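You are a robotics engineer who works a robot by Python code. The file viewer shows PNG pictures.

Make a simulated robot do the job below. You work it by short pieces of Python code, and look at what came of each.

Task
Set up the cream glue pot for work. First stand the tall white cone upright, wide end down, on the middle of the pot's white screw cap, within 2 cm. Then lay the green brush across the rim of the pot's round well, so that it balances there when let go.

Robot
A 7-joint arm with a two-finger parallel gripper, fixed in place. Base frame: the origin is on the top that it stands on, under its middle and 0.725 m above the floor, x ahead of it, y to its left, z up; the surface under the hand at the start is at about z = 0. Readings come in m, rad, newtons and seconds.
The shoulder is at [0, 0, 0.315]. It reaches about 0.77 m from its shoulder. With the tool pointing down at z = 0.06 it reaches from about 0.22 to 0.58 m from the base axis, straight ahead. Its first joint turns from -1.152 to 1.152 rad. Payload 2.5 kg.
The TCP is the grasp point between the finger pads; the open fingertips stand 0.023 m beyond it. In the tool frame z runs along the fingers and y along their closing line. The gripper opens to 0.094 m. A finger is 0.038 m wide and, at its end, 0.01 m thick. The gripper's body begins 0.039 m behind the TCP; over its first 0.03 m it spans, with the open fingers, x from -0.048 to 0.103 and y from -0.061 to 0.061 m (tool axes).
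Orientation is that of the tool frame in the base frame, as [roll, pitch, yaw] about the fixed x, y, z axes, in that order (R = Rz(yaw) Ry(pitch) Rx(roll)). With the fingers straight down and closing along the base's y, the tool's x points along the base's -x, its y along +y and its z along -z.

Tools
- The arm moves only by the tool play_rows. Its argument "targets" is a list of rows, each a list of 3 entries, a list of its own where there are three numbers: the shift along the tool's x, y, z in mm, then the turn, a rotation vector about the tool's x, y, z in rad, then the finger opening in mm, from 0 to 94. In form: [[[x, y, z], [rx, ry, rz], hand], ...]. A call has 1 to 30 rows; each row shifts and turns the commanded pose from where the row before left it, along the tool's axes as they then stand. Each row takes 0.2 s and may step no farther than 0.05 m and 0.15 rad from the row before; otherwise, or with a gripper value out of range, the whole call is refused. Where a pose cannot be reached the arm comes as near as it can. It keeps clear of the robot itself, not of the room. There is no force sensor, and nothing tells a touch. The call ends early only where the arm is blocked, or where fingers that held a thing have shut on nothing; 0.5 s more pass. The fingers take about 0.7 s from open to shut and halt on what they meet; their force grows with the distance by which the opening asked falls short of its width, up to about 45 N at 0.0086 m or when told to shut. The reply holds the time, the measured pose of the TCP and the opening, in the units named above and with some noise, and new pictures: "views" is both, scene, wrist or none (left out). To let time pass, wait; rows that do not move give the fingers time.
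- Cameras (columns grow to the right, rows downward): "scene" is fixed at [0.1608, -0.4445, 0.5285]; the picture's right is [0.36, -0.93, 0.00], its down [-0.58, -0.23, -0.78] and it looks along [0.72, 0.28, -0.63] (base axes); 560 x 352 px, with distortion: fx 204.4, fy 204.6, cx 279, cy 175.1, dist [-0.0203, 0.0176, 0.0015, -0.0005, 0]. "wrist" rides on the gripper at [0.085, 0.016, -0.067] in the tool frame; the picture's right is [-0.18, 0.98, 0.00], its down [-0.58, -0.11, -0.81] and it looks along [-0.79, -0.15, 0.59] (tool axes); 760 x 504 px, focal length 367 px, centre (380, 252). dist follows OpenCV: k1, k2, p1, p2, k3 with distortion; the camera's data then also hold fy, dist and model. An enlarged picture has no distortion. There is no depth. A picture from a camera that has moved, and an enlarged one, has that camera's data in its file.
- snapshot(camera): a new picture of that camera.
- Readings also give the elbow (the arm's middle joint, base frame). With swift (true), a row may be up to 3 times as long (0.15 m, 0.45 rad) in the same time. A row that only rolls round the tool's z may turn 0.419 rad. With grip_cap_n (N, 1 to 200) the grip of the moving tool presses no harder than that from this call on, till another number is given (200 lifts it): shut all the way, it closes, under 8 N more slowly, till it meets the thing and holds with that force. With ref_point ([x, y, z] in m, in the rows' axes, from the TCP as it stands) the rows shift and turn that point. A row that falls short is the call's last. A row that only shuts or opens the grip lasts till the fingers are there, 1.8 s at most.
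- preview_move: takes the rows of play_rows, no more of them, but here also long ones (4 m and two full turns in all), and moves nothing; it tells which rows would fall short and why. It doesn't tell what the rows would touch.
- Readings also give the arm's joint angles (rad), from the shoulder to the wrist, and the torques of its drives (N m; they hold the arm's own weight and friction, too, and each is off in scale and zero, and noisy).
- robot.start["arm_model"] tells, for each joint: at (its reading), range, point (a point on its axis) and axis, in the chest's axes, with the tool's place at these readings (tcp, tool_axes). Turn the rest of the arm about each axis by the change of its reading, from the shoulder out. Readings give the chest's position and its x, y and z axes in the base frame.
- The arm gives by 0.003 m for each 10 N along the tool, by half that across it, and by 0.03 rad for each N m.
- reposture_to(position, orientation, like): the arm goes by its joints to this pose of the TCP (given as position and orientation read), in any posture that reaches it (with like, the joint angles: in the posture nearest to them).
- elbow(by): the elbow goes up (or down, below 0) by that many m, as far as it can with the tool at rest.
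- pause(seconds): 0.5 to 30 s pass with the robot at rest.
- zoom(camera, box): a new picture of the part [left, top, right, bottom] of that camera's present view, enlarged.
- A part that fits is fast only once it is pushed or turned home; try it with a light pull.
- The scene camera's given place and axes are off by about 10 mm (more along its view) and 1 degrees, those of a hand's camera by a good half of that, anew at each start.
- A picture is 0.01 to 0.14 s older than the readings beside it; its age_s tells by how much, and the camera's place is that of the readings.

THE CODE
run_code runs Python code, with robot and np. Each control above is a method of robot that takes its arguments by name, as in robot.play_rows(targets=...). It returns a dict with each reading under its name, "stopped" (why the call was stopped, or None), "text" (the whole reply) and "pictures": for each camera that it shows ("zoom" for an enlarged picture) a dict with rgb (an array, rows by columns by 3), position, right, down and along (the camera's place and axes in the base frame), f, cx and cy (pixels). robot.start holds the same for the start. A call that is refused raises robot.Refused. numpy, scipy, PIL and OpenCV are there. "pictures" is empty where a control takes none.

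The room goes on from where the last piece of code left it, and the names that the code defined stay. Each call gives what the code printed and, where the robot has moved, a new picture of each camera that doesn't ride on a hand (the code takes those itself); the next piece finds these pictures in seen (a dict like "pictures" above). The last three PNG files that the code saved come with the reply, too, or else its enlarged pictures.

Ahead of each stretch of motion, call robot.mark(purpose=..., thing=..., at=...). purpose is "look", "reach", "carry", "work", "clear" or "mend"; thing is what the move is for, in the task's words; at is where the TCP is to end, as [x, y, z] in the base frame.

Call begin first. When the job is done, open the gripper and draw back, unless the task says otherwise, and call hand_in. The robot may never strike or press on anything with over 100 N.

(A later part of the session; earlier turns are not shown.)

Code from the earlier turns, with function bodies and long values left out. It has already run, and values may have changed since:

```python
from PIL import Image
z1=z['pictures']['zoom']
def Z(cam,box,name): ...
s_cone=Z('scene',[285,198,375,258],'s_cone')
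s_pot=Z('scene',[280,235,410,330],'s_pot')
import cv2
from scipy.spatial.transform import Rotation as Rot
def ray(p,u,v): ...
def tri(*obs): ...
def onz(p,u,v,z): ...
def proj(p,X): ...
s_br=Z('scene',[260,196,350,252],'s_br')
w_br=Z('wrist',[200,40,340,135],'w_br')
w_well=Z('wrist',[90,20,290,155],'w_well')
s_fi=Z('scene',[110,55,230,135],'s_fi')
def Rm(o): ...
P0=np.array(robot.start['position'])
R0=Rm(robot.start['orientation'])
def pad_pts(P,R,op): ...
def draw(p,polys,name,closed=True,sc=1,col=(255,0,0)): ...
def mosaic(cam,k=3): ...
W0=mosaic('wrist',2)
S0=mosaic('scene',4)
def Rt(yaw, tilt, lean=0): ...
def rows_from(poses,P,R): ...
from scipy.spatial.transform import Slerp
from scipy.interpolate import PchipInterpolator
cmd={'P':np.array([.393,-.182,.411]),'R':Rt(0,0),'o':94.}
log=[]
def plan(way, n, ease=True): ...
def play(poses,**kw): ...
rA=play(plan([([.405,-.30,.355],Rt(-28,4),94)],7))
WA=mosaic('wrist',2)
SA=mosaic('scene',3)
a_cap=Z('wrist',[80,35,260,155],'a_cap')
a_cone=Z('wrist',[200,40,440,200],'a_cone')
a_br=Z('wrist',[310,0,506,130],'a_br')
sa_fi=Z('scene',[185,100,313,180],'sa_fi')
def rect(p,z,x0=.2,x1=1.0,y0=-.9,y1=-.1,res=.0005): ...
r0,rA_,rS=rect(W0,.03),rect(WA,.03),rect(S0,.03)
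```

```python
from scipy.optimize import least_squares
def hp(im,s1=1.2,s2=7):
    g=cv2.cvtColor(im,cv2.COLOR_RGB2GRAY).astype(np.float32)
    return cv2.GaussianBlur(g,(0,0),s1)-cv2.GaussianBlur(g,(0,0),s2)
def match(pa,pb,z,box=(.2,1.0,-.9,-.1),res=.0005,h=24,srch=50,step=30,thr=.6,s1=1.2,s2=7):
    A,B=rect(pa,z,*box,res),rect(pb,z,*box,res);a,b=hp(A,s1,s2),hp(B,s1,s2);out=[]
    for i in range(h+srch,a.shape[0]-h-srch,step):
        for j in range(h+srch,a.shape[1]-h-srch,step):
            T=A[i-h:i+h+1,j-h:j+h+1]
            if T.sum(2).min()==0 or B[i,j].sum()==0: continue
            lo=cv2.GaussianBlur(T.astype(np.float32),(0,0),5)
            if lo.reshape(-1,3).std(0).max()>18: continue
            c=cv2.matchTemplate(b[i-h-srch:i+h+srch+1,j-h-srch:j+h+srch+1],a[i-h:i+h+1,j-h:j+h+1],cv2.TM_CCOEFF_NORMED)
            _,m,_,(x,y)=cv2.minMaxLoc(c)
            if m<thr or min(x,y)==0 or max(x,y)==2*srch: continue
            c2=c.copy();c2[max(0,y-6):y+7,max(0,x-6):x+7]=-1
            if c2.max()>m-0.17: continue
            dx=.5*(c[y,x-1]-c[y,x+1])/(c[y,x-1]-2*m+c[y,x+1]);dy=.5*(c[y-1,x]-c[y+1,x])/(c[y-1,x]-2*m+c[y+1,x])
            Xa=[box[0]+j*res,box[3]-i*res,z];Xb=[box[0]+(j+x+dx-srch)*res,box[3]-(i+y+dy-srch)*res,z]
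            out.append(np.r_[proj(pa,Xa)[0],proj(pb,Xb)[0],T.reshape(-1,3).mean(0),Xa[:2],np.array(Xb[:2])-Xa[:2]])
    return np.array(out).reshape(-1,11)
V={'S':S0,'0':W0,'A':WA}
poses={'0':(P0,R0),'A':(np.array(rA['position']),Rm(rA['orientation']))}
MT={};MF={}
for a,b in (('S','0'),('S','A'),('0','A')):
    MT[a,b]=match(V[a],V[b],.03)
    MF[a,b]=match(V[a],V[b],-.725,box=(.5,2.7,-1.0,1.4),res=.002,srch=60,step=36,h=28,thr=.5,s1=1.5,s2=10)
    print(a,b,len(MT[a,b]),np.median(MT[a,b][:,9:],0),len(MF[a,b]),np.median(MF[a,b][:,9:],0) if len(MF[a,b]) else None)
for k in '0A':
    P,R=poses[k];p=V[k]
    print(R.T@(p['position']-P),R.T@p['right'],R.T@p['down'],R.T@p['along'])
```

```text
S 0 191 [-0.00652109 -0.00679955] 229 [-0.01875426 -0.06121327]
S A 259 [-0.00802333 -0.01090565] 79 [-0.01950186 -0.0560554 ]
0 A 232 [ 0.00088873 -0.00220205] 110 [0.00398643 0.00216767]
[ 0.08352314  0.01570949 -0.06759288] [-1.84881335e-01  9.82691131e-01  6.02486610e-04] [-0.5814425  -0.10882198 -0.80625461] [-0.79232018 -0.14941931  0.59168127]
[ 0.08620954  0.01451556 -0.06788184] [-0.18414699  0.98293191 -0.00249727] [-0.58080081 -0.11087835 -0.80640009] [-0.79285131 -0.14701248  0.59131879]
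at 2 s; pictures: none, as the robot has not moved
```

```python
def ortho(M):
    u,_,v=np.linalg.svd(M);return u@v
def camR(p): return ortho(np.stack([p['right'],p['down'],p['along']],1))
HE_R=ortho(sum(poses[k][1].T@camR(V[k]) for k in '0A'));HE_t=np.array([.085,.016,-.067])
SC_R=camR(S0);SC_t=np.array(S0['position'])
def nrm(p,uv,sc=1,off=0.):
    uv=(np.atleast_2d(uv)+off)/sc
    return np.stack([(uv[:,0]-p['cx'])/p['f'],(uv[:,1]-p['cy'])/p['f']],1)
G0=np.array([.024,.040,.025,-.047, .024,.05,-.039,-.06, .01,.061,-.03, .019,.023])
def gp(g,name,op=.0942):
    sx,y1,y2,sz,bx,by,bl,bh,fx,fy,fz,px,pz=g
    d=(op-.0942)/2
    return {'s1':(sx,y1,sz),'s2':(sx,y2,sz),'s3':(sx,-y2,sz),'s4':(sx,-y1,sz),'f+':(fx,-fy-d,fz),'f-':(-fx,-fy-d,fz),
     'b+-l':(bx,-by,bl),'b+-h':(bx,-by,bh),'b++h':(bx,by,bh),'b++l':(bx,by,bl),'b--h':(-bx,-by,bh),
     'p++':(px,op/2,pz),'p-+':(-px,op/2,pz),'p+-':(px,-op/2,pz),'p--':(-px,-op/2,pz)}[name]
GO=[]
def addG(cam,k,p,sc,d,op=.0942):
    for n,uv in d.items(): GO.append((cam,k,n,nrm(p,uv,sc,.5)[0],(1.5 if n[0] in 'sf' else 4)/(p['f']*sc),op))
addG('S','0',s_fi,2,{'s1':(133,128),'s2':(218,139),'s3':(438,168),'s4':(535,181),'f+':(769,282),'f-':(852,246),'b+-l':(603,251),'b+-h':(553,97),'b++h':(68,48),'b--h':(797,38),'p++':(324,540),'p-+':(480,468)})
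addG('S','A',sa_fi,2,{'s1':(235,129),'s2':(285,162),'s3':(424,254),'s4':(489,297),'f+':(684,406),'f-':(788,354),'b+-l':(535,367),'b+-h':(509,252),'b++h':(202,59),'b--h':(791,130),'p++':(341,436),'p-+':(497,364)})
addG('W',None,W0,1,{'s1':(1226,707),'s2':(1001,720),'s3':(524,748),'s4':(352,759),'b++l':(1283,606),'b+-l':(315,680),'b++h':(1391,840),'b+-h':(245,879),'p++':(1090,246),'p-+':(1055,422),'p+-':(477,337),'p--':(564,478)})
cmds={'0':(np.array([.393,-.182,.411]),Rt(0,0)),'A':(cmd['P'].copy(),cmd['R'].copy())}
E=lambda v:Rot.from_rotvec(v).as_matrix()
def unpack(x):
    ks=list(poses)
    C={'S':(SC_t+x[0:3],E(x[3:6])@SC_R)};he=(HE_t+x[6:9],E(x[9:12])@HE_R);g=x[12:25];zs=x[25:28];T={}
    for i,k in enumerate(ks):
        d=x[28+6*i:34+6*i];P=poses[k][0]+d[:3];R=E(d[3:])@poses[k][1];T[k]=(P,R);C[k]=(P+R@he[0],R@he[1])
    return C,he,g,zs,T
def pn(c,X):
    q=(np.atleast_2d(X)-c[0])@c[1];return q[:,:2]/q[:,2:]
def resid(x,parts=False):
    C,he,g,zs,T=unpack(x);r={}
    r['prior']=np.r_[x[0:3]/.01,x[3:6]/.017,x[6:9]/.005,x[9:12]/.01,(g[6]+.039)/.001,(g[11]-.019)/.0007,(g[12]-.023)/.0005,(zs[2]+.725)/.003]
    pr=[]
    for k in poses:
        P,R=T[k]
        pr+=[(P-poses[k][0])/.0006,Rot.from_matrix(R@poses[k][1].T).as_rotvec()/.001,(P+R@HE_t-V[k]['position'])/.001,Rot.from_matrix(R@HE_R@camR(V[k]).T).as_rotvec()/.0015]
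    r['pose']=np.concatenate(pr)
    gr=[]
    for cam,k,n,uv,s,op in GO:
        X=np.array(gp(g,n,op))
        gr.append(((pn(he,X) if cam=='W' else pn(C['S'],T[k][0]+T[k][1]@X))[0]-uv)/s)
    r['grip']=np.concatenate(gr)
    for nm,MM in (('T',MT),('F',MF)):
        for (a,b),m in MM.items():
            if len(m)==0: continue
            d=np.c_[nrm(V[a],m[:,:2]),np.ones(len(m))]@C[a][1].T
            z=np.full(len(m),zs[2]) if nm=='F' else np.where((m[:,4]>105)&(m[:,4]>m[:,6]+4),zs[1],zs[0])
            X=C[a][0]+d*((z-C[a][0][2])/d[:,2])[:,None]
            e=(pn(C[b],X)-nrm(V[b],m[:,2:4]))/.001
            n2=(e**2).sum(1,keepdims=True)+1e-12
            r[nm+a+b]=(e*np.sqrt(np.log1p(n2)/n2)).ravel()
    return r if parts else np.concatenate(list(r.values()))
def solve(x0):
    global X_,C_,HE_,G_,ZS_,T_
    s=least_squares(resid,x0,x_scale=.001)
    X_=s.x;C_,HE_,G_,ZS_,T_=unpack(X_);sd=np.sqrt(np.diag(np.linalg.inv(s.jac.T@s.jac)))
    np.set_printoptions(suppress=True,precision=4,linewidth=150)
    print('scene',X_[:6],sd[:6]);print('he',X_[6:12],sd[6:12]);print('g',G_);print('z',ZS_,sd[25:28]);print(X_[28:].reshape(-1,6))
    print({k:(round(float(np.sqrt(np.mean(v**2))),2),round(float(np.median(abs(v))),2)) for k,v in resid(X_,True).items()})
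solve(np.r_[np.zeros(12),G0,.03,.032,-.725,np.zeros(12)])
```

```text
scene [-0.0003 -0.002  -0.0041 -0.0142  0.0029 -0.0125] [0.0008 0.0008 0.0008 0.0005 0.0005 0.002 ]
he [ 0.0046 -0.0038 -0.002   0.001  -0.0034 -0.007 ] [0.0003 0.0002 0.0005 0.0007 0.0008 0.002 ]
g [ 0.0261  0.0392  0.0215 -0.0474  0.0255  0.0468 -0.0386 -0.0576  0.0101  0.0621 -0.0318  0.0188  0.023 ]
z [ 0.0247  0.0277 -0.7228] [0.001  0.001  0.0026]
[[ 0.0006 -0.0001  0.0006 -0.0007  0.0009  0.    ]
 [-0.0007 -0.0001 -0.0003  0.0008 -0.0014  0.0002]]
{'prior': (0.53, 0.4), 'pose': (0.7, 0.53), 'grip': (0.45, 0.23), 'TS0': (0.39, 0.11), 'TSA': (0.32, 0.07), 'T0A': (0.7, 0.09), 'FS0': (0.33, 0.11), 'FSA': (0.35, 0.13), 'F0A': (0.69, 0.11)}
at 2 s; pictures: none, as the robot has not moved
```

```python
def cal(p,k):
    q=dict(p);t,R=C_[k];q.update(position=t,right=R[:,0],down=R[:,1],along=R[:,2]);return q
print('tip',tri((cal(s_cone,'S'),257,63),(cal(w_well,'0'),138,437),(cal(a_cone,'A'),326,430)))
print('hole',tri((cal(s_br,'S'),108,203),(cal(w_br,'0'),452,80),(cal(a_br,'A'),430,55)))
print('string',tri((cal(s_br,'S'),198,168),(cal(w_br,'0'),373,244),(cal(a_br,'A'),394,237)))
print('hl',tri((cal(s_br,'S'),125,213),(cal(w_br,'0'),410,72),(cal(a_br,'A'),391,71)))
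print('hr',tri((cal(s_br,'S'),107,183),(cal(w_br,'0'),486,116),(cal(a_br,'A'),464,76)))
def fitcirc(obs,x0):
    def f(x):
        r=[]
        for p,pts in obs:
            for u,v in pts:
                o,d=ray(p,u,v);X=o+d*(x[2]-o[2])/d[2];r.append(np.hypot(*(X[:2]-x[:2]))-x[3])
        return np.array(r)*1000
    s=least_squares(f,x0);print('circle',s.x,'rms mm',np.sqrt(np.mean(s.fun**2)).round(2));return s.x
cap=fitcirc([(cal(a_cap,'A'),[(190,328),(205,296),(260,280),(330,293),(400,331),(445,380),(463,425),(450,462),(400,479),(330,469),(260,434),(210,382)]),
             (cal(s_pot,'S'),[(241,95),(252,69),(280,59),(315,70),(336,97),(339,125),(325,148),(298,154),(268,143),(247,118)])],[.37,-.49,.18,.026])
def circ(c,n=48):
    a=np.linspace(0,2*np.pi,n,endpoint=False);return np.stack([c[0]+c[3]*np.cos(a),c[1]+c[3]*np.sin(a),np.full(n,c[2])],1)
rim=fitcirc([(cal(a_cone,'A'),[(280,150),(298,113),(340,91),(390,98),(430,116),(458,147),(465,185),(455,222)]),
             (cal(w_well,'0'),[(192,150),(215,120),(285,108),(340,135),(390,180),(413,225),(408,270)]),
             (cal(s_cone,'S'),[(160,183),(143,210),(146,245),(170,277),(215,292),(255,286),(280,262),(285,235)])],[.475,-.43,.1,.03])
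draw(cal(a_cap,'A'),[circ(cap)],'a');draw(cal(a_cone,'A'),[circ(rim)],'b');draw(cal(z1,'S'),[circ(rim),circ(cap)],'c',sc=2)
```

```text
tip (array([ 0.4719, -0.4416,  0.1924]), [0.0002, 0.0002, 0.0003])
hole (array([ 0.4954, -0.3217,  0.0328]), [0.0002, 0.0001, 0.0001])
string (array([ 0.5279, -0.3547,  0.0345]), [0.0001, 0.0001, 0.0])
hl (array([ 0.4925, -0.331 ,  0.0328]), [0.0004, 0.0007, 0.0006])
hr (array([ 0.5046, -0.3173,  0.0336]), [0.0004, 0.0005, 0.0003])
circle [ 0.3725 -0.5006  0.1784  0.023 ] rms mm 0.6
circle [ 0.4751 -0.4393  0.0806  0.0305] rms mm 0.48
at 2 s; pictures: a.png, b.png, c.png
```

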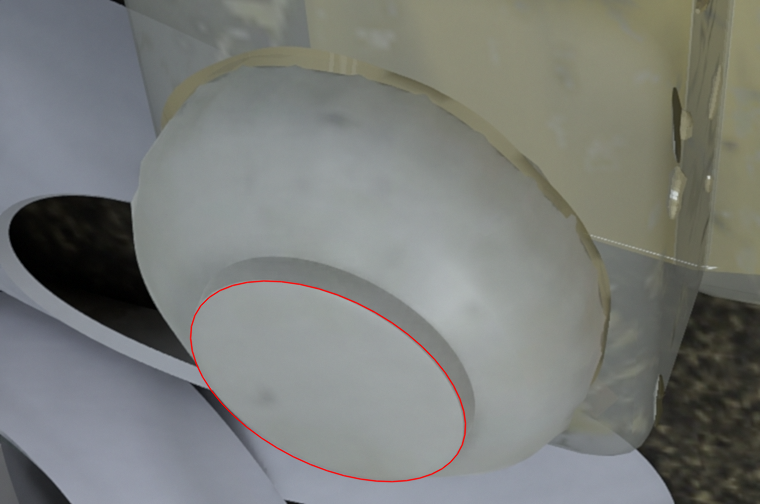

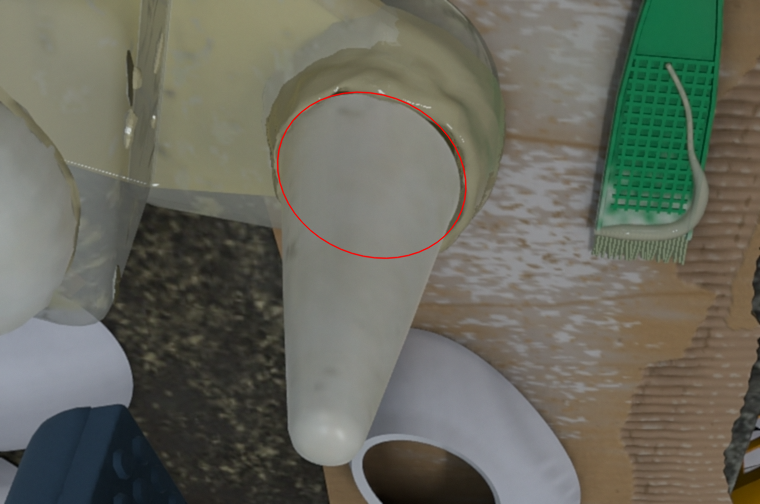

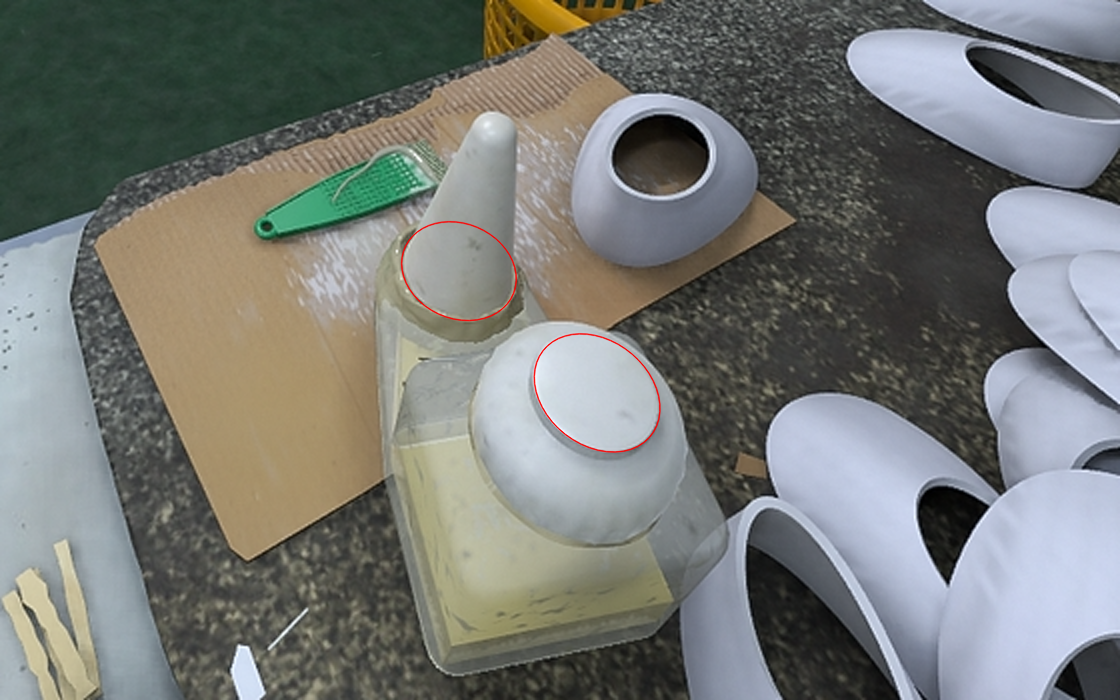

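```python
def cone_res(x,obs):
    # union of spheres from the tip (centre x[:3], radius x[3]) along the axis, slope x[6]
    ax=np.array([x[4],x[5],-1.]);ax/=np.linalg.norm(ax);s=np.linspace(0,.125,251);Cc=x[:3]+s[:,None]*ax;rr=x[3]+s*x[6];r=[]
    for p,pts in obs:
        for u,v in pts:
            o,d=ray(p,u,v);r.append((np.linalg.norm(np.cross(Cc-o,d),axis=1)-rr).min())
    return np.array(r)*1000
obs=[(cal(a_cone,'A'),[(282,220),(284,300),(287,380),(289,430),(300,456),(328,466),(355,455),(377,415),(408,337),(440,252)]),
     (cal(w_well,'0'),[(172,210),(137,305),(105,390),(92,435),(108,467),(145,481),(180,472),(230,430),(300,371),(360,317)]),
     (cal(s_cone,'S'),[(165,175),(190,125),(215,77),(232,48),(257,34),(279,45),(287,70),(285,130),(283,200)])]
s=least_squares(cone_res,[.472,-.4416,.192,.0105,0,0,.16],args=(obs,),x_scale=[.001]*4+[.01]*3);cone=s.x;print(cone,s.fun.round(1))
Pn,Rn=cmd['P'],cmd['R']
for tl in (22,25,28,32):
    r=robot.preview_move(targets=rows_from([([.472,-.4416,.18],Rt(-43,tl),60),([.472,-.4416,.305],Rt(-43,tl),60),([.3725,-.5006,.305],Rt(-53,tl),60),([.3725,-.5006,.27],Rt(-53,tl),60),([.35,-.47,.35],Rt(-53,tl),60)],Pn,Rn))
    print(tl,r['text'])
for tl in (15,18,20,22,25):
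    r=robot.preview_move(targets=rows_from([([.50,-.33,.12],Rt(-47,tl),60),([.535,-.37,.057],Rt(-47,tl),60)],Pn,Rn))
    print('brush',tl,r['text'])
```

```text
[ 0.4728 -0.4416  0.1912  0.0107  0.0221  0.0145  0.1649] [-0.1  0.1 -0.1 -0.1  0.3 -0.3 -0.4  0.3  0.4 -0.1  0.3 -0.  -0.2 -0.   0.5  0.  -0.2  0.   0.3 -0.1 -0.4  0.2  0.3 -0.3 -0.1 -0.2  0.1 -0.1 -0.2]
22 every row is in reach
25 every row is in reach
28 every row is in reach
32 every row is in reach
brush 15 would fall short: row 2 (row 2: the arm is stretched; short by 0.016 m and 0.0 rad; no clear posture reaches the last pose from here; it does with the tool turned by [-0.035, -0.506, 0.105] rad about the base axes)
brush 18 would fall short: row 2 (row 2: the arm is stretched; short by 0.005 m and 0.0 rad; no clear posture reaches the last pose from here; it does with the tool turned by [-0.035, -0.506, 0.122] rad about the base axes)
brush 20 every row is in reach
brush 22 every row is in reach
brush 25 every row is in reach
at 2 s; pictures: scene
```

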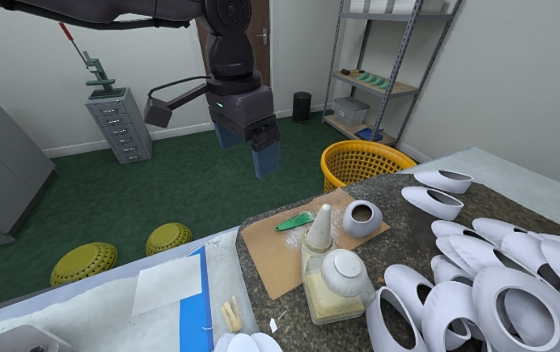

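```python
Rg=Rt(-43,25)
ax=np.array([cone[4],cone[5],-1.]);ax/=np.linalg.norm(ax)
cpt=cone[:3]+ax*(cone[2]-.150)
Pg=cpt-Rg@np.array([.003,0,.023]);print(Pg)
robot.mark(purpose='reach',thing='tall white cone',at=Pg.tolist())
rB=play(plan([(Pg-Rg[:,2]*.095,Rg,70),(Pg-Rg[:,2]*.05,Rg,70),(Pg,Rg,70)],13))
WB=mosaic('wrist',2)
Image.fromarray(WB['rgb']).save('WB.png')
sb=Z('scene',[255,150,383,230],'sb')
def big(p,name,g=.7): Image.fromarray(cv2.resize(((p['rgb']/255.)**g*255).astype(np.uint8),None,fx=2,fy=2,interpolation=cv2.INTER_CUBIC)).save(name+'.png')
big(sb,'sb')
```

```text
[ 0.4686 -0.4362  0.1721]
t: 4.9
position: [0.4701, -0.4361, 0.1724]
orientation: [-3.139, 0.436, 2.39]
opening: 0.0709
joint angles: [0.675, 1.126, -0.176, 0.857, 0.213, 0.735, -0.094]
joint torques: [0.93, -14.44, -0.15, -4.99, -0.04, -0.55, -0.03]
elbow: [0.2173, -0.1787, 0.4201]
joints allow a turn about the tool's z of: [3.316, -3.316]
chest position: [0.0001, 0.0004, 0.3148]
chest axes: [[1.0, 0.0, 0.0], [0.0, 1.0, 0.0], [0.0, 0.0, 1.0]]
stopped None err mm [1.5 0.1 0.3] rot err [-0.0015  0.0018 -0.0022]
pos sd [0. 0. 0.] axis sd [0. 0. 0.]
sb 4.35 times; it has an f, cx and cy of its own (350, 560, 3) 889.9 104.6 110.1
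at 5 s; pictures: scene, WB.png, sb.png
```

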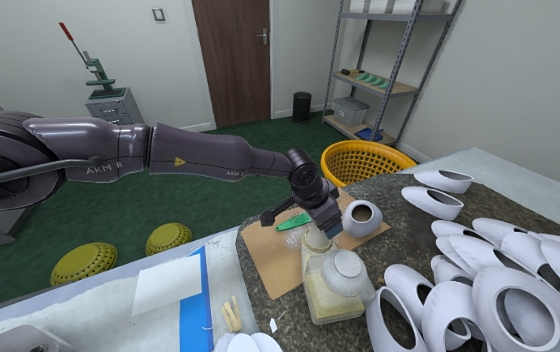

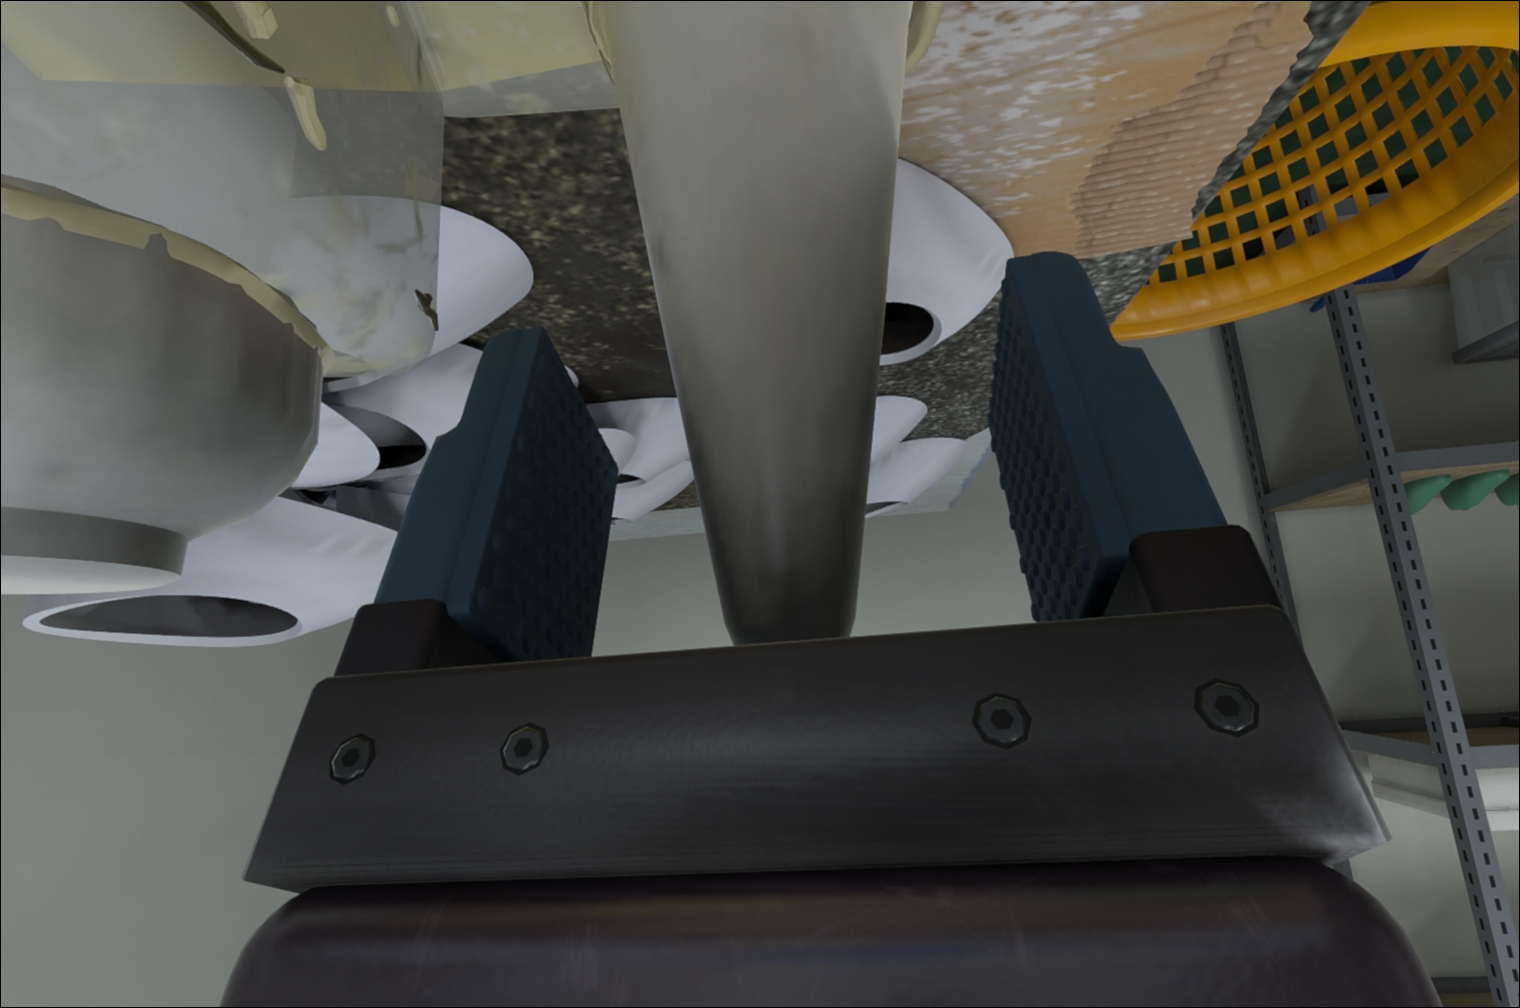

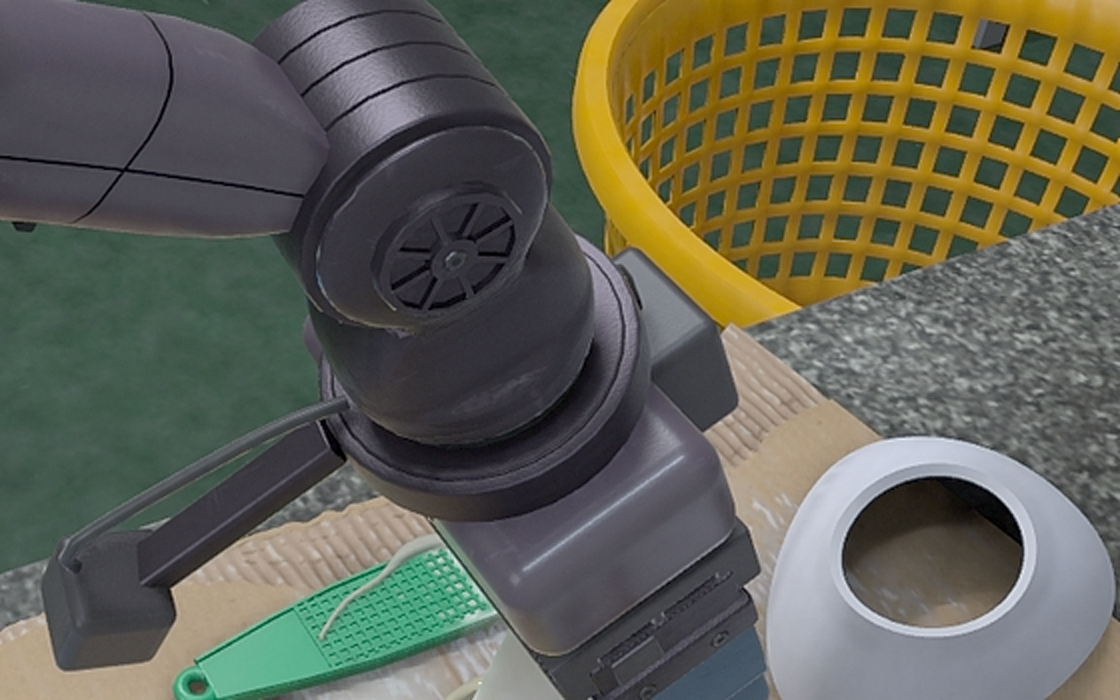

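```python
def addview(k,W,r,others=('S','A')):
    V[k]=W;poses[k]=(np.array(r['position']),Rm(r['orientation']));cmds[k]=(cmd['P'].copy(),cmd['R'].copy())
    P,R=poses[k];C_[k]=(P+R@HE_[0],R@HE_[1])
    for a in others:
        MT[a,k]=match(cal(V[a],a),cal(W,k),.026,srch=16);print(a,k,len(MT[a,k]),np.median(MT[a,k][:,9:],0) if len(MT[a,k]) else '')
    solve(np.r_[X_,np.zeros(6)])
    for kk in T_: print(kk,'true-cmd mm',((T_[kk][0]-cmds[kk][0])*1000).round(1))
addview('B',WB,rB)
obs=[(cal(a_cone,'A'),obs[0][1]),(cal(w_well,'0'),obs[1][1]),(cal(s_cone,'S'),obs[2][1]),(cal(WB,'B'),[(622,120),(657,300),(700,520),(722,610),(902,120),(885,310),(864,530),(857,610)])]
s=least_squares(cone_res,cone,args=(obs,),x_scale=[.001]*4+[.01]*3);cone=s.x;print(cone,s.fun.round(1))
ax=np.array([cone[4],cone[5],-1.]);ax/=np.linalg.norm(ax)
P,R=T_['B'];print('tip in tool',R.T@(cone[:3]-P),'contact',R.T@(cone[:3]+ax*(cone[2]-.15)-P),'axis',R.T@ax)
draw(cal(WB,'B'),[circ(cap),circ(rim)]+pad_pts(P,R,.0709),'a')
```

```text
S B 100 [0.0011 0.0002]
A B 112 [ 0.0013 -0.0007]
scene [-0.0004 -0.0029 -0.0034 -0.0146  0.0025 -0.0114] [0.0006 0.0006 0.0007 0.0005 0.0004 0.0015]
he [ 0.0048 -0.0039 -0.0025  0.0012 -0.0035 -0.0081] [0.0002 0.0001 0.0005 0.0006 0.0006 0.0014]
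g [ 0.0262  0.0393  0.0215 -0.0477  0.0255  0.047  -0.0389 -0.058   0.0101  0.0624 -0.0323  0.0188  0.0228]
z [ 0.0245  0.0272 -0.7242] [0.0007 0.0007 0.002 ]
[[ 0.0008 -0.0002  0.0008 -0.0008  0.0007 -0.0001]
 [-0.0003 -0.0005 -0.0002  0.0007 -0.0018  0.0001]
 [-0.001   0.0004  0.0002  0.0001  0.0008  0.0011]]
{'prior': (0.52, 0.35), 'pose': (0.76, 0.58), 'grip': (0.47, 0.25), 'TS0': (0.4, 0.13), 'TSA': (0.33, 0.08), 'T0A': (0.7, 0.1), 'TSB': (0.4, 0.13), 'TAB': (0.45, 0.16), 'FS0': (0.33, 0.12), 'FSA': (0.35, 0.13), 'F0A': (0.69, 0.11)}
0 true-cmd mm [ 0.6 -0.3  0.3]
A true-cmd mm [ 0.6 -0.7  0.6]
B true-cmd mm [0.6 0.5 0.4]
[ 0.4735 -0.4422  0.1912  0.0107  0.0223  0.0138  0.1646] [-0.1  0.  -0.1 -0.2  0.3 -0.3 -0.4  0.3  0.4 -0.1  0.2 -0.1 -0.3 -0.1  0.5  0.  -0.1  0.1  0.4  0.  -0.3  0.1  0.2 -0.3 -0.1 -0.2  0.1 -0.1 -0.2
 -0.   0.2  0.5 -0.1 -0.1  0.  -0.   0. ]
tip in tool [-0.0147 -0.0018 -0.0137] contact [ 0.0024 -0.0007  0.0238] axis [0.4153 0.0281 0.9092]
at 5 s; pictures: a.png
```

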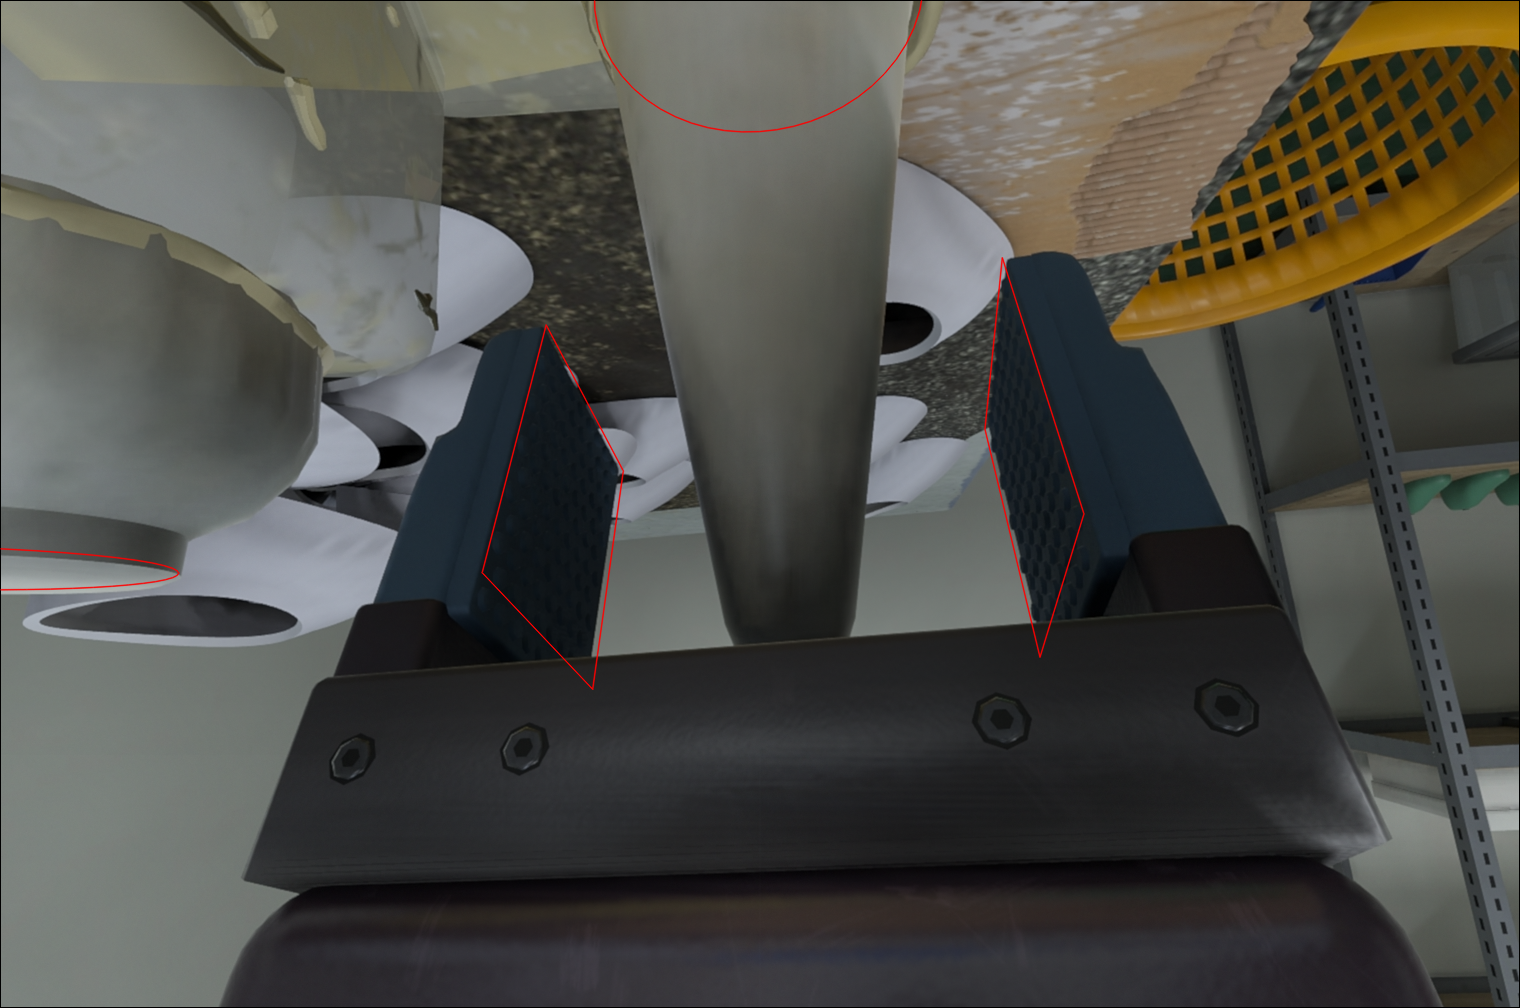

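```python
r=play([(cmd['P'],cmd['R'],0)],grip_cap_n=12,views='wrist')
wg=r['pictures']['wrist'];Image.fromarray(wg['rgb']).save('a.png')
sg=Z('scene',[270,200,382,270],'sg');big(sg,'sg')
```

```text
t: 7.6
position: [0.4687, -0.4375, 0.1721]
orientation: [-3.139, 0.436, 2.39]
opening: 0.0342
joint angles: [0.675, 1.126, -0.176, 0.857, 0.213, 0.737, -0.094]
joint torques: [0.66, -14.99, -0.27, -5.02, -0.06, -0.43, -0.02]
elbow: [0.2173, -0.1787, 0.4201]
joints allow a turn about the tool's z of: [3.316, -3.316]
chest position: [0.0001, 0.0004, 0.3148]
chest axes: [[1.0, 0.0, 0.0], [0.0, 1.0, 0.0], [0.0, 0.0, 1.0]]
stopped None err mm [ 0.1 -1.3 -0. ] rot err [-0.0015  0.0018 -0.0022]
sg 4.98 times; it has an f, cx and cy of its own (350, 560, 3) 1017.1 44.8 -123.5
at 8 s; pictures: scene, a.png, sg.png
```

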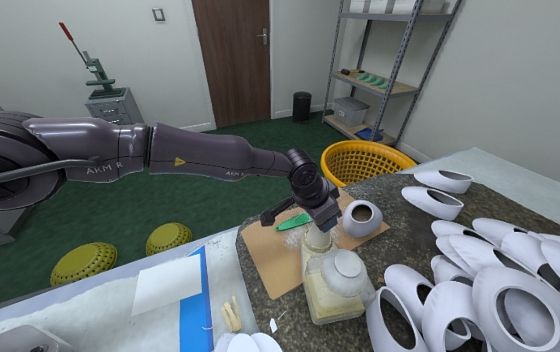

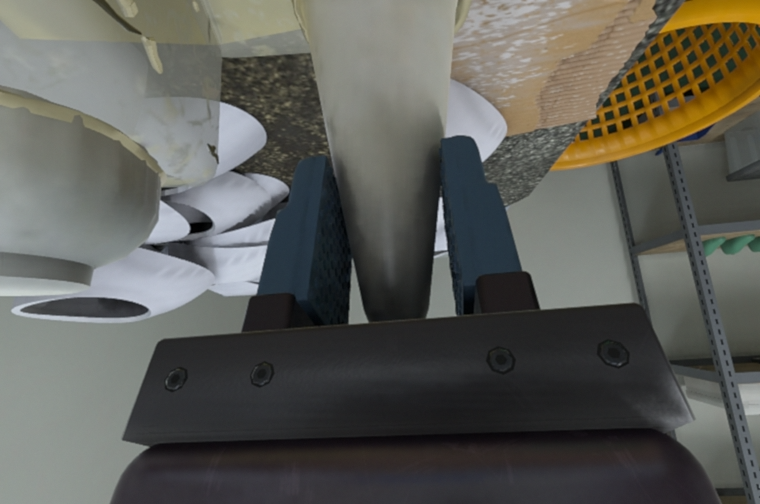

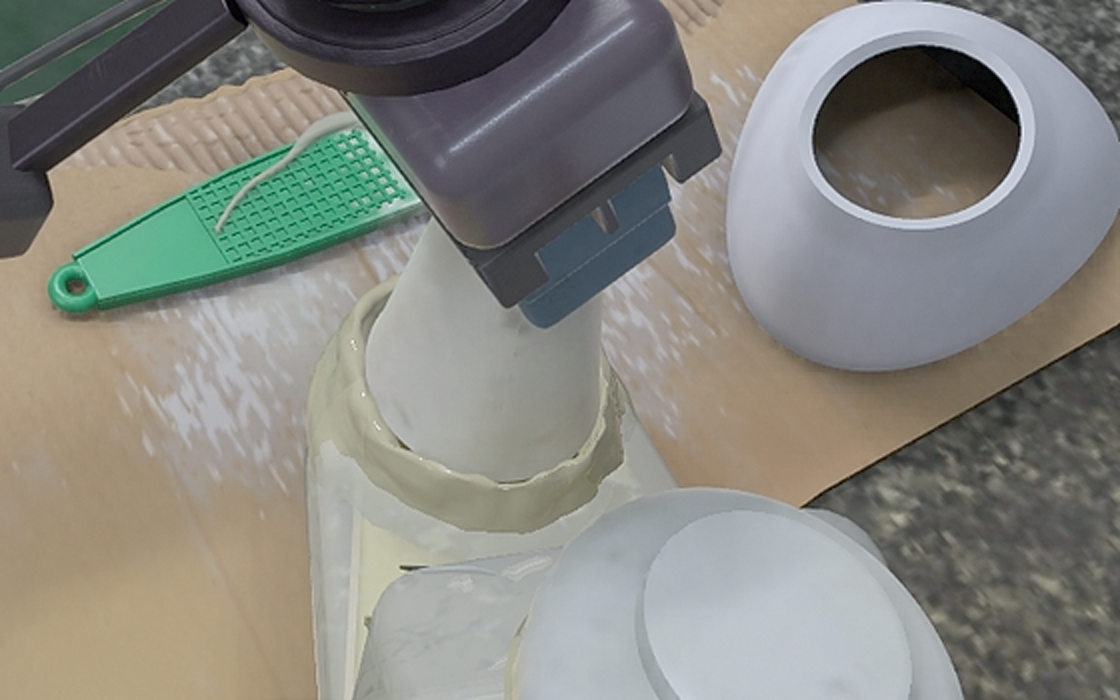

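```python
robot.mark(purpose='carry',thing='tall white cone',at=[.367,-.497,.272])
rC=play(plan([(Pg+[-.0005,-.0003,.03],Rg,0),(Pg+[-.008,-.005,.122],Rg,0)],9))
WC=mosaic('wrist',2);Image.fromarray(WC['rgb']).save('WC.png')
sc=Z('scene',[262,175,398,260],'sc');big(sc,'sc')
```

```text
t: 9.9
position: [0.4619, -0.4425, 0.2954]
orientation: [-3.139, 0.436, 2.39]
opening: 0.0342
joint angles: [0.698, 0.991, -0.192, 0.702, 0.194, 1.023, -0.082]
joint torques: [0.82, -13.74, -0.28, -5.4, -0.06, -0.41, 0.01]
elbow: [0.2025, -0.1737, 0.4569]
joints allow a turn about the tool's z of: [3.316, -3.142]
chest position: [0.0001, 0.0004, 0.3148]
chest axes: [[1.0, 0.0, 0.0], [0.0, 1.0, 0.0], [0.0, 0.0, 1.0]]
stopped None err mm [ 1.3 -1.3  1.3] rot err [-0.0015  0.0018 -0.0022]
pos sd [0. 0. 0.] axis sd [0. 0. 0.]
sc 4.10 times; it has an f, cx and cy of its own (350, 560, 3) 837.5 69.5 1.1
at 10 s; pictures: scene, WC.png, sc.png
```

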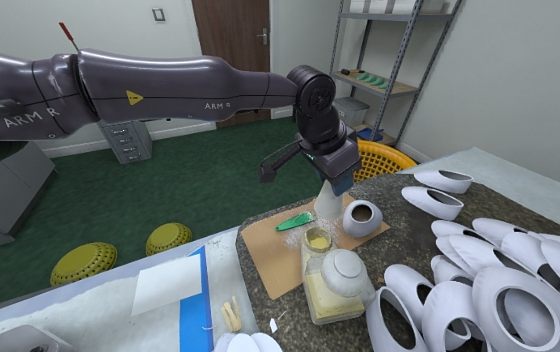

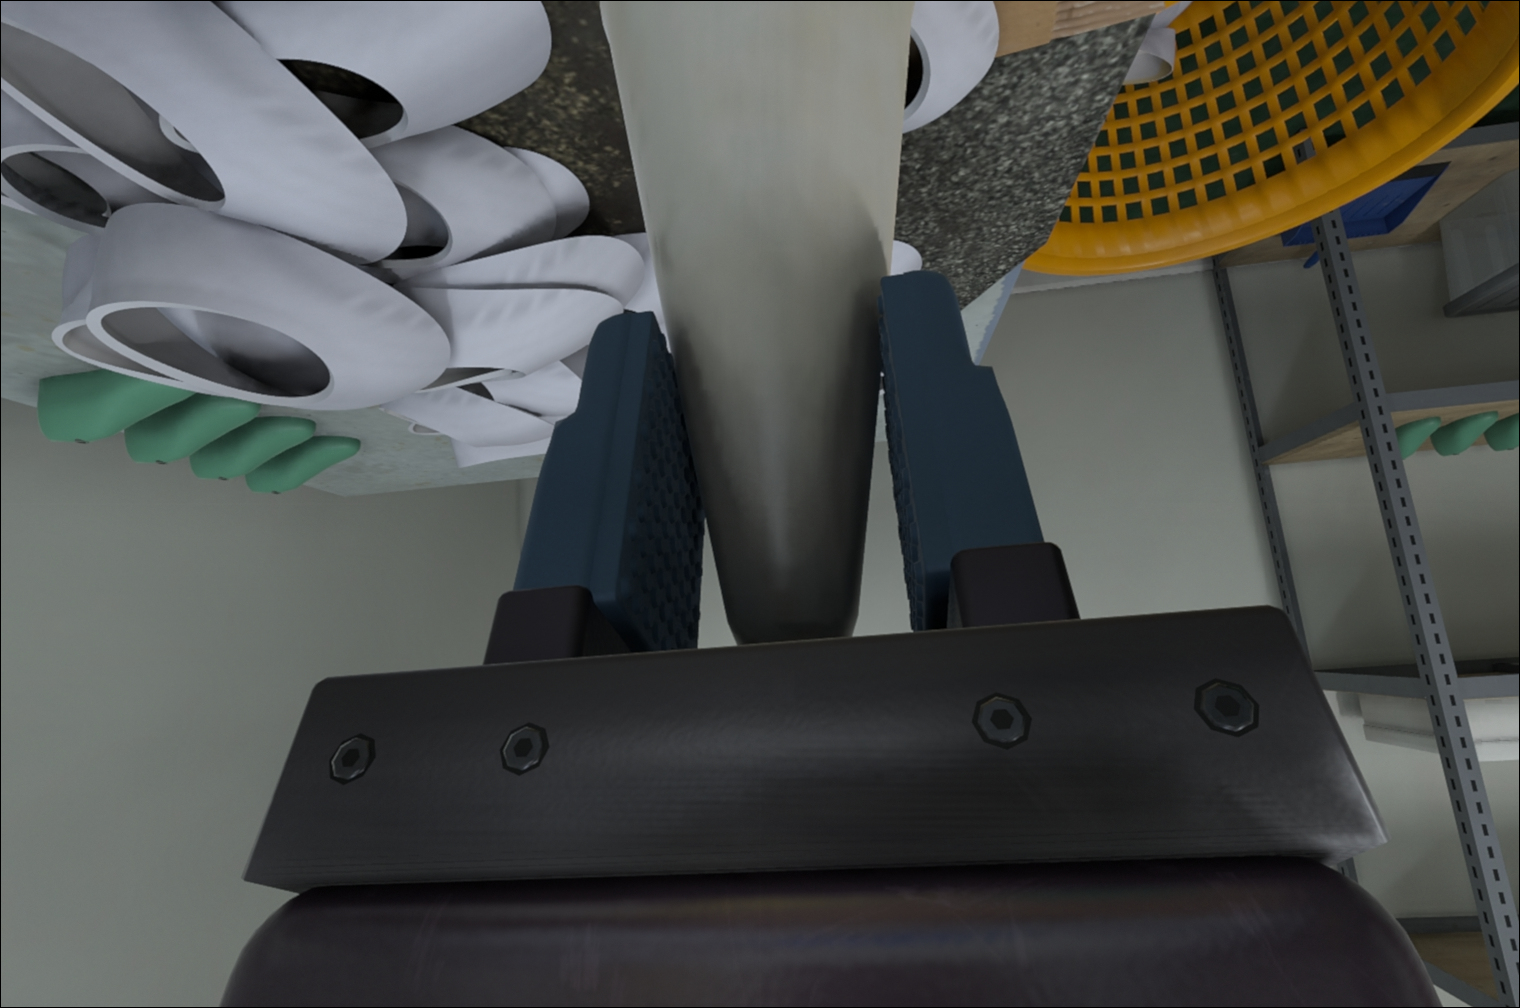

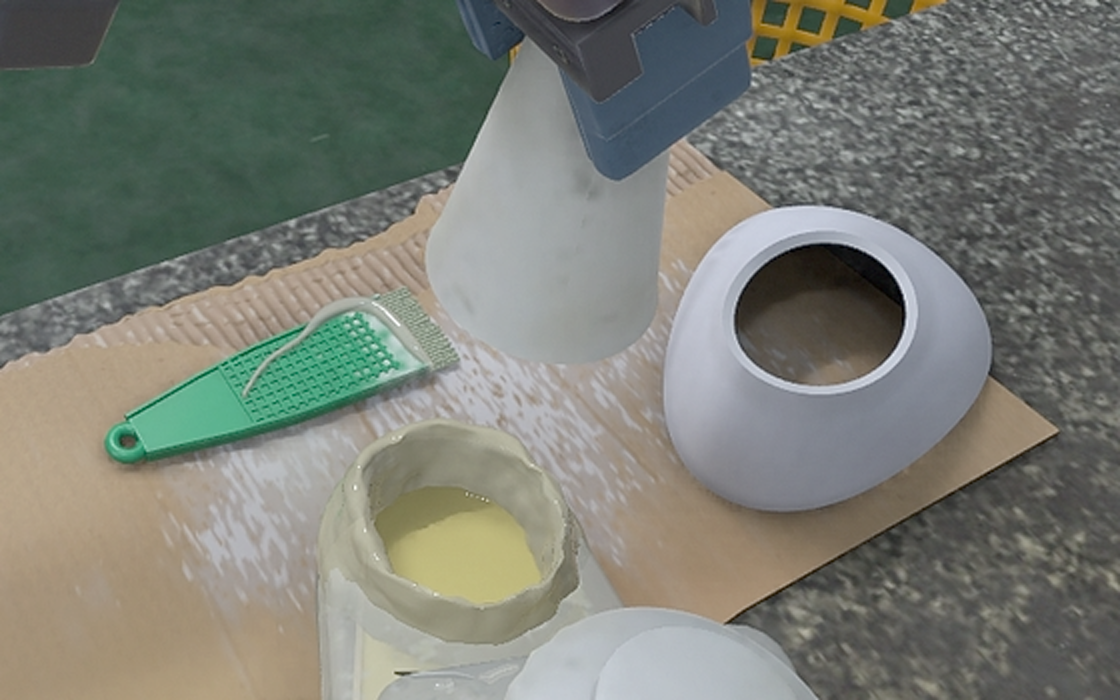

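```python
addview('C',WC,rC)
P,R=T_['C'];PB,RB=T_['B']
h2=lambda L:[((u+.5)/2,(v+.5)/2) for u,v in L]
tipT=RB.T@(cone[:3]-PB)
sil=[(cal(sc,'S'),h2([(505,75),(470,150),(437,220),(665,180),(660,260)])),(cal(WC,'C'),[(623,120),(646,230),(708,540),(724,610),(904,120),(894,240),(868,520),(859,610)])]
base_pts=h2([(427,270),(440,302),(470,333),(520,358),(570,364),(615,354),(645,330)])
def f(x):
    c=np.r_[x[:3],cone[3],x[3:5],cone[6]];a=np.array([x[3],x[4],-1.]);a/=np.linalg.norm(a);B=x[:3]+a*x[5];rb=(cone[3]+x[5]*cone[6])/np.sqrt(1-cone[6]**2)
    r=list(cone_res(c,sil))
    for u,v in base_pts:
        o,d=ray(cal(sc,'S'),u,v);X=o+d*((B-o)@a)/(d@a);r.append((np.linalg.norm(X-B)-rb)*1000)
    r+=list((x[:3]-(P+R@tipT))*500)
    return r
s=least_squares(f,np.r_[P+R@tipT,cone[4:6],.113],x_scale=.001);print(s.x,s.fun.round(1))
a=np.array([s.x[3],s.x[4],-1.]);a/=np.linalg.norm(a);B=s.x[:3]+a*s.x[5]
baseT=R.T@(B-P);axT=R.T@a;print('base',B,'in tool',baseT,axT,'rb',(cone[3]+s.x[5]*cone[6])/np.sqrt(1-cone[6]**2))
def circ3(x,n=360):
    nn=np.array([x[4],x[5],1.]);nn/=np.linalg.norm(nn);e1=np.cross([0,1,0],nn);e1/=np.linalg.norm(e1);e2=np.cross(nn,e1);a=np.linspace(0,2*np.pi,n,endpoint=False)
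    return x[:3]+x[3]*(np.cos(a)[:,None]*e1+np.sin(a)[:,None]*e2)
def fitc3(obs,x0):
    def f(x):
        Q=circ3(x,1440);r=[]
        for p,pts in obs:
            for u,v in pts:
                o,d=ray(p,u,v);r.append(np.linalg.norm(np.cross(Q-o,d),axis=1).min()*1000)
        return r
    s=least_squares(f,x0,x_scale=[.001]*4+[.02]*2,diff_step=1e-5);print('c3',s.x,np.sqrt(np.mean(s.fun**2)).round(2));return s.x
cap3=fitc3([(cal(a_cap,'A'),[(190,328),(205,296),(260,280),(330,293),(400,331),(445,380),(463,425),(450,462),(400,479),(330,469),(260,434),(210,382)]),
             (cal(s_pot,'S'),[(241,95),(252,69),(280,59),(315,70),(336,97),(339,125),(325,148),(298,154),(268,143),(247,118)]),
             (cal(WB,'B'),[(5,556),(90,559),(150,566),(181,575),(130,589),(10,594)])],np.r_[cap,-.01,-.01])
s_well=Z('scene',[272,205,365,263],'s_well');big(s_well,'s_well',.9)
draw(cal(WB,'B'),[circ3(cap3),circ3(cap3+[0,0,-.005,.001,0,0]),circ3(cap3+[0,0,-.007,.005,0,0])],'a')
Image.open('a.png').crop((0,350,450,650)).resize((1350,900),Image.BICUBIC).save('a.png')
```

```text
S C 106 [ 0.0014 -0.0009]
A C 107 [ 0.0013 -0.0018]
scene [-0.0006 -0.0032 -0.003  -0.0147  0.0025 -0.0114] [0.0005 0.0005 0.0006 0.0004 0.0004 0.0013]
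he [ 0.0049 -0.0039 -0.0027  0.0013 -0.0035 -0.0083] [0.0002 0.0001 0.0005 0.0006 0.0005 0.0013]
g [ 0.0262  0.0393  0.0216 -0.0479  0.0256  0.047  -0.0391 -0.0582  0.0101  0.0624 -0.0324  0.0188  0.0227]
z [ 0.0246  0.0272 -0.7247] [0.0007 0.0007 0.0019]
[[ 0.0008 -0.0003  0.001  -0.0009  0.0008 -0.0002]
 [-0.0003 -0.0007 -0.0001  0.0007 -0.0018 -0.    ]
 [-0.0008  0.      0.0002  0.0001  0.0008  0.001 ]
 [-0.0007  0.0006 -0.0005 -0.0002  0.      0.0008]]
{'prior': (0.54, 0.33), 'pose': (0.74, 0.44), 'grip': (0.48, 0.24), 'TS0': (0.4, 0.13), 'TSA': (0.32, 0.08), 'T0A': (0.7, 0.09), 'TSB': (0.4, 0.13), 'TAB': (0.45, 0.15), 'TSC': (0.2, 0.05), 'TAC': (0.51, 0.06), 'FS0': (0.33, 0.12), 'FSA': (0.35, 0.13), 'F0A': (0.69, 0.11)}
0 true-cmd mm [ 0.6 -0.4  0.5]
A true-cmd mm [ 0.6 -0.9  0.7]
B true-cmd mm [0.7 0.1 0.5]
C true-cmd mm [ 0.6 -0.7  0.8]
[ 0.4652 -0.4474  0.3132  0.0188  0.0154  0.1109] [ 0.1 -0.1 -0.2 -0.4 -0.2  0.  -0.   0.2 -0.  -0.   0.2  0.1 -0.  -0.2 -0.1 -0.   0.1  0.   0.1 -0.1 -0.1  0.3 -0.2]
base [ 0.4673 -0.4457  0.2023] in tool [0.0328 0.0016 0.0869] [0.4194 0.0267 0.9074] rb 0.029380952384273133
c3 [ 0.373  -0.5019  0.1788  0.023  -0.0319 -0.01  ] 0.36
s_well 6.00 times; it has an f, cx and cy of its own (350, 560, 3) 1226.0 41.8 -178.7
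at 10 s; pictures: s_well.png, a.png
```

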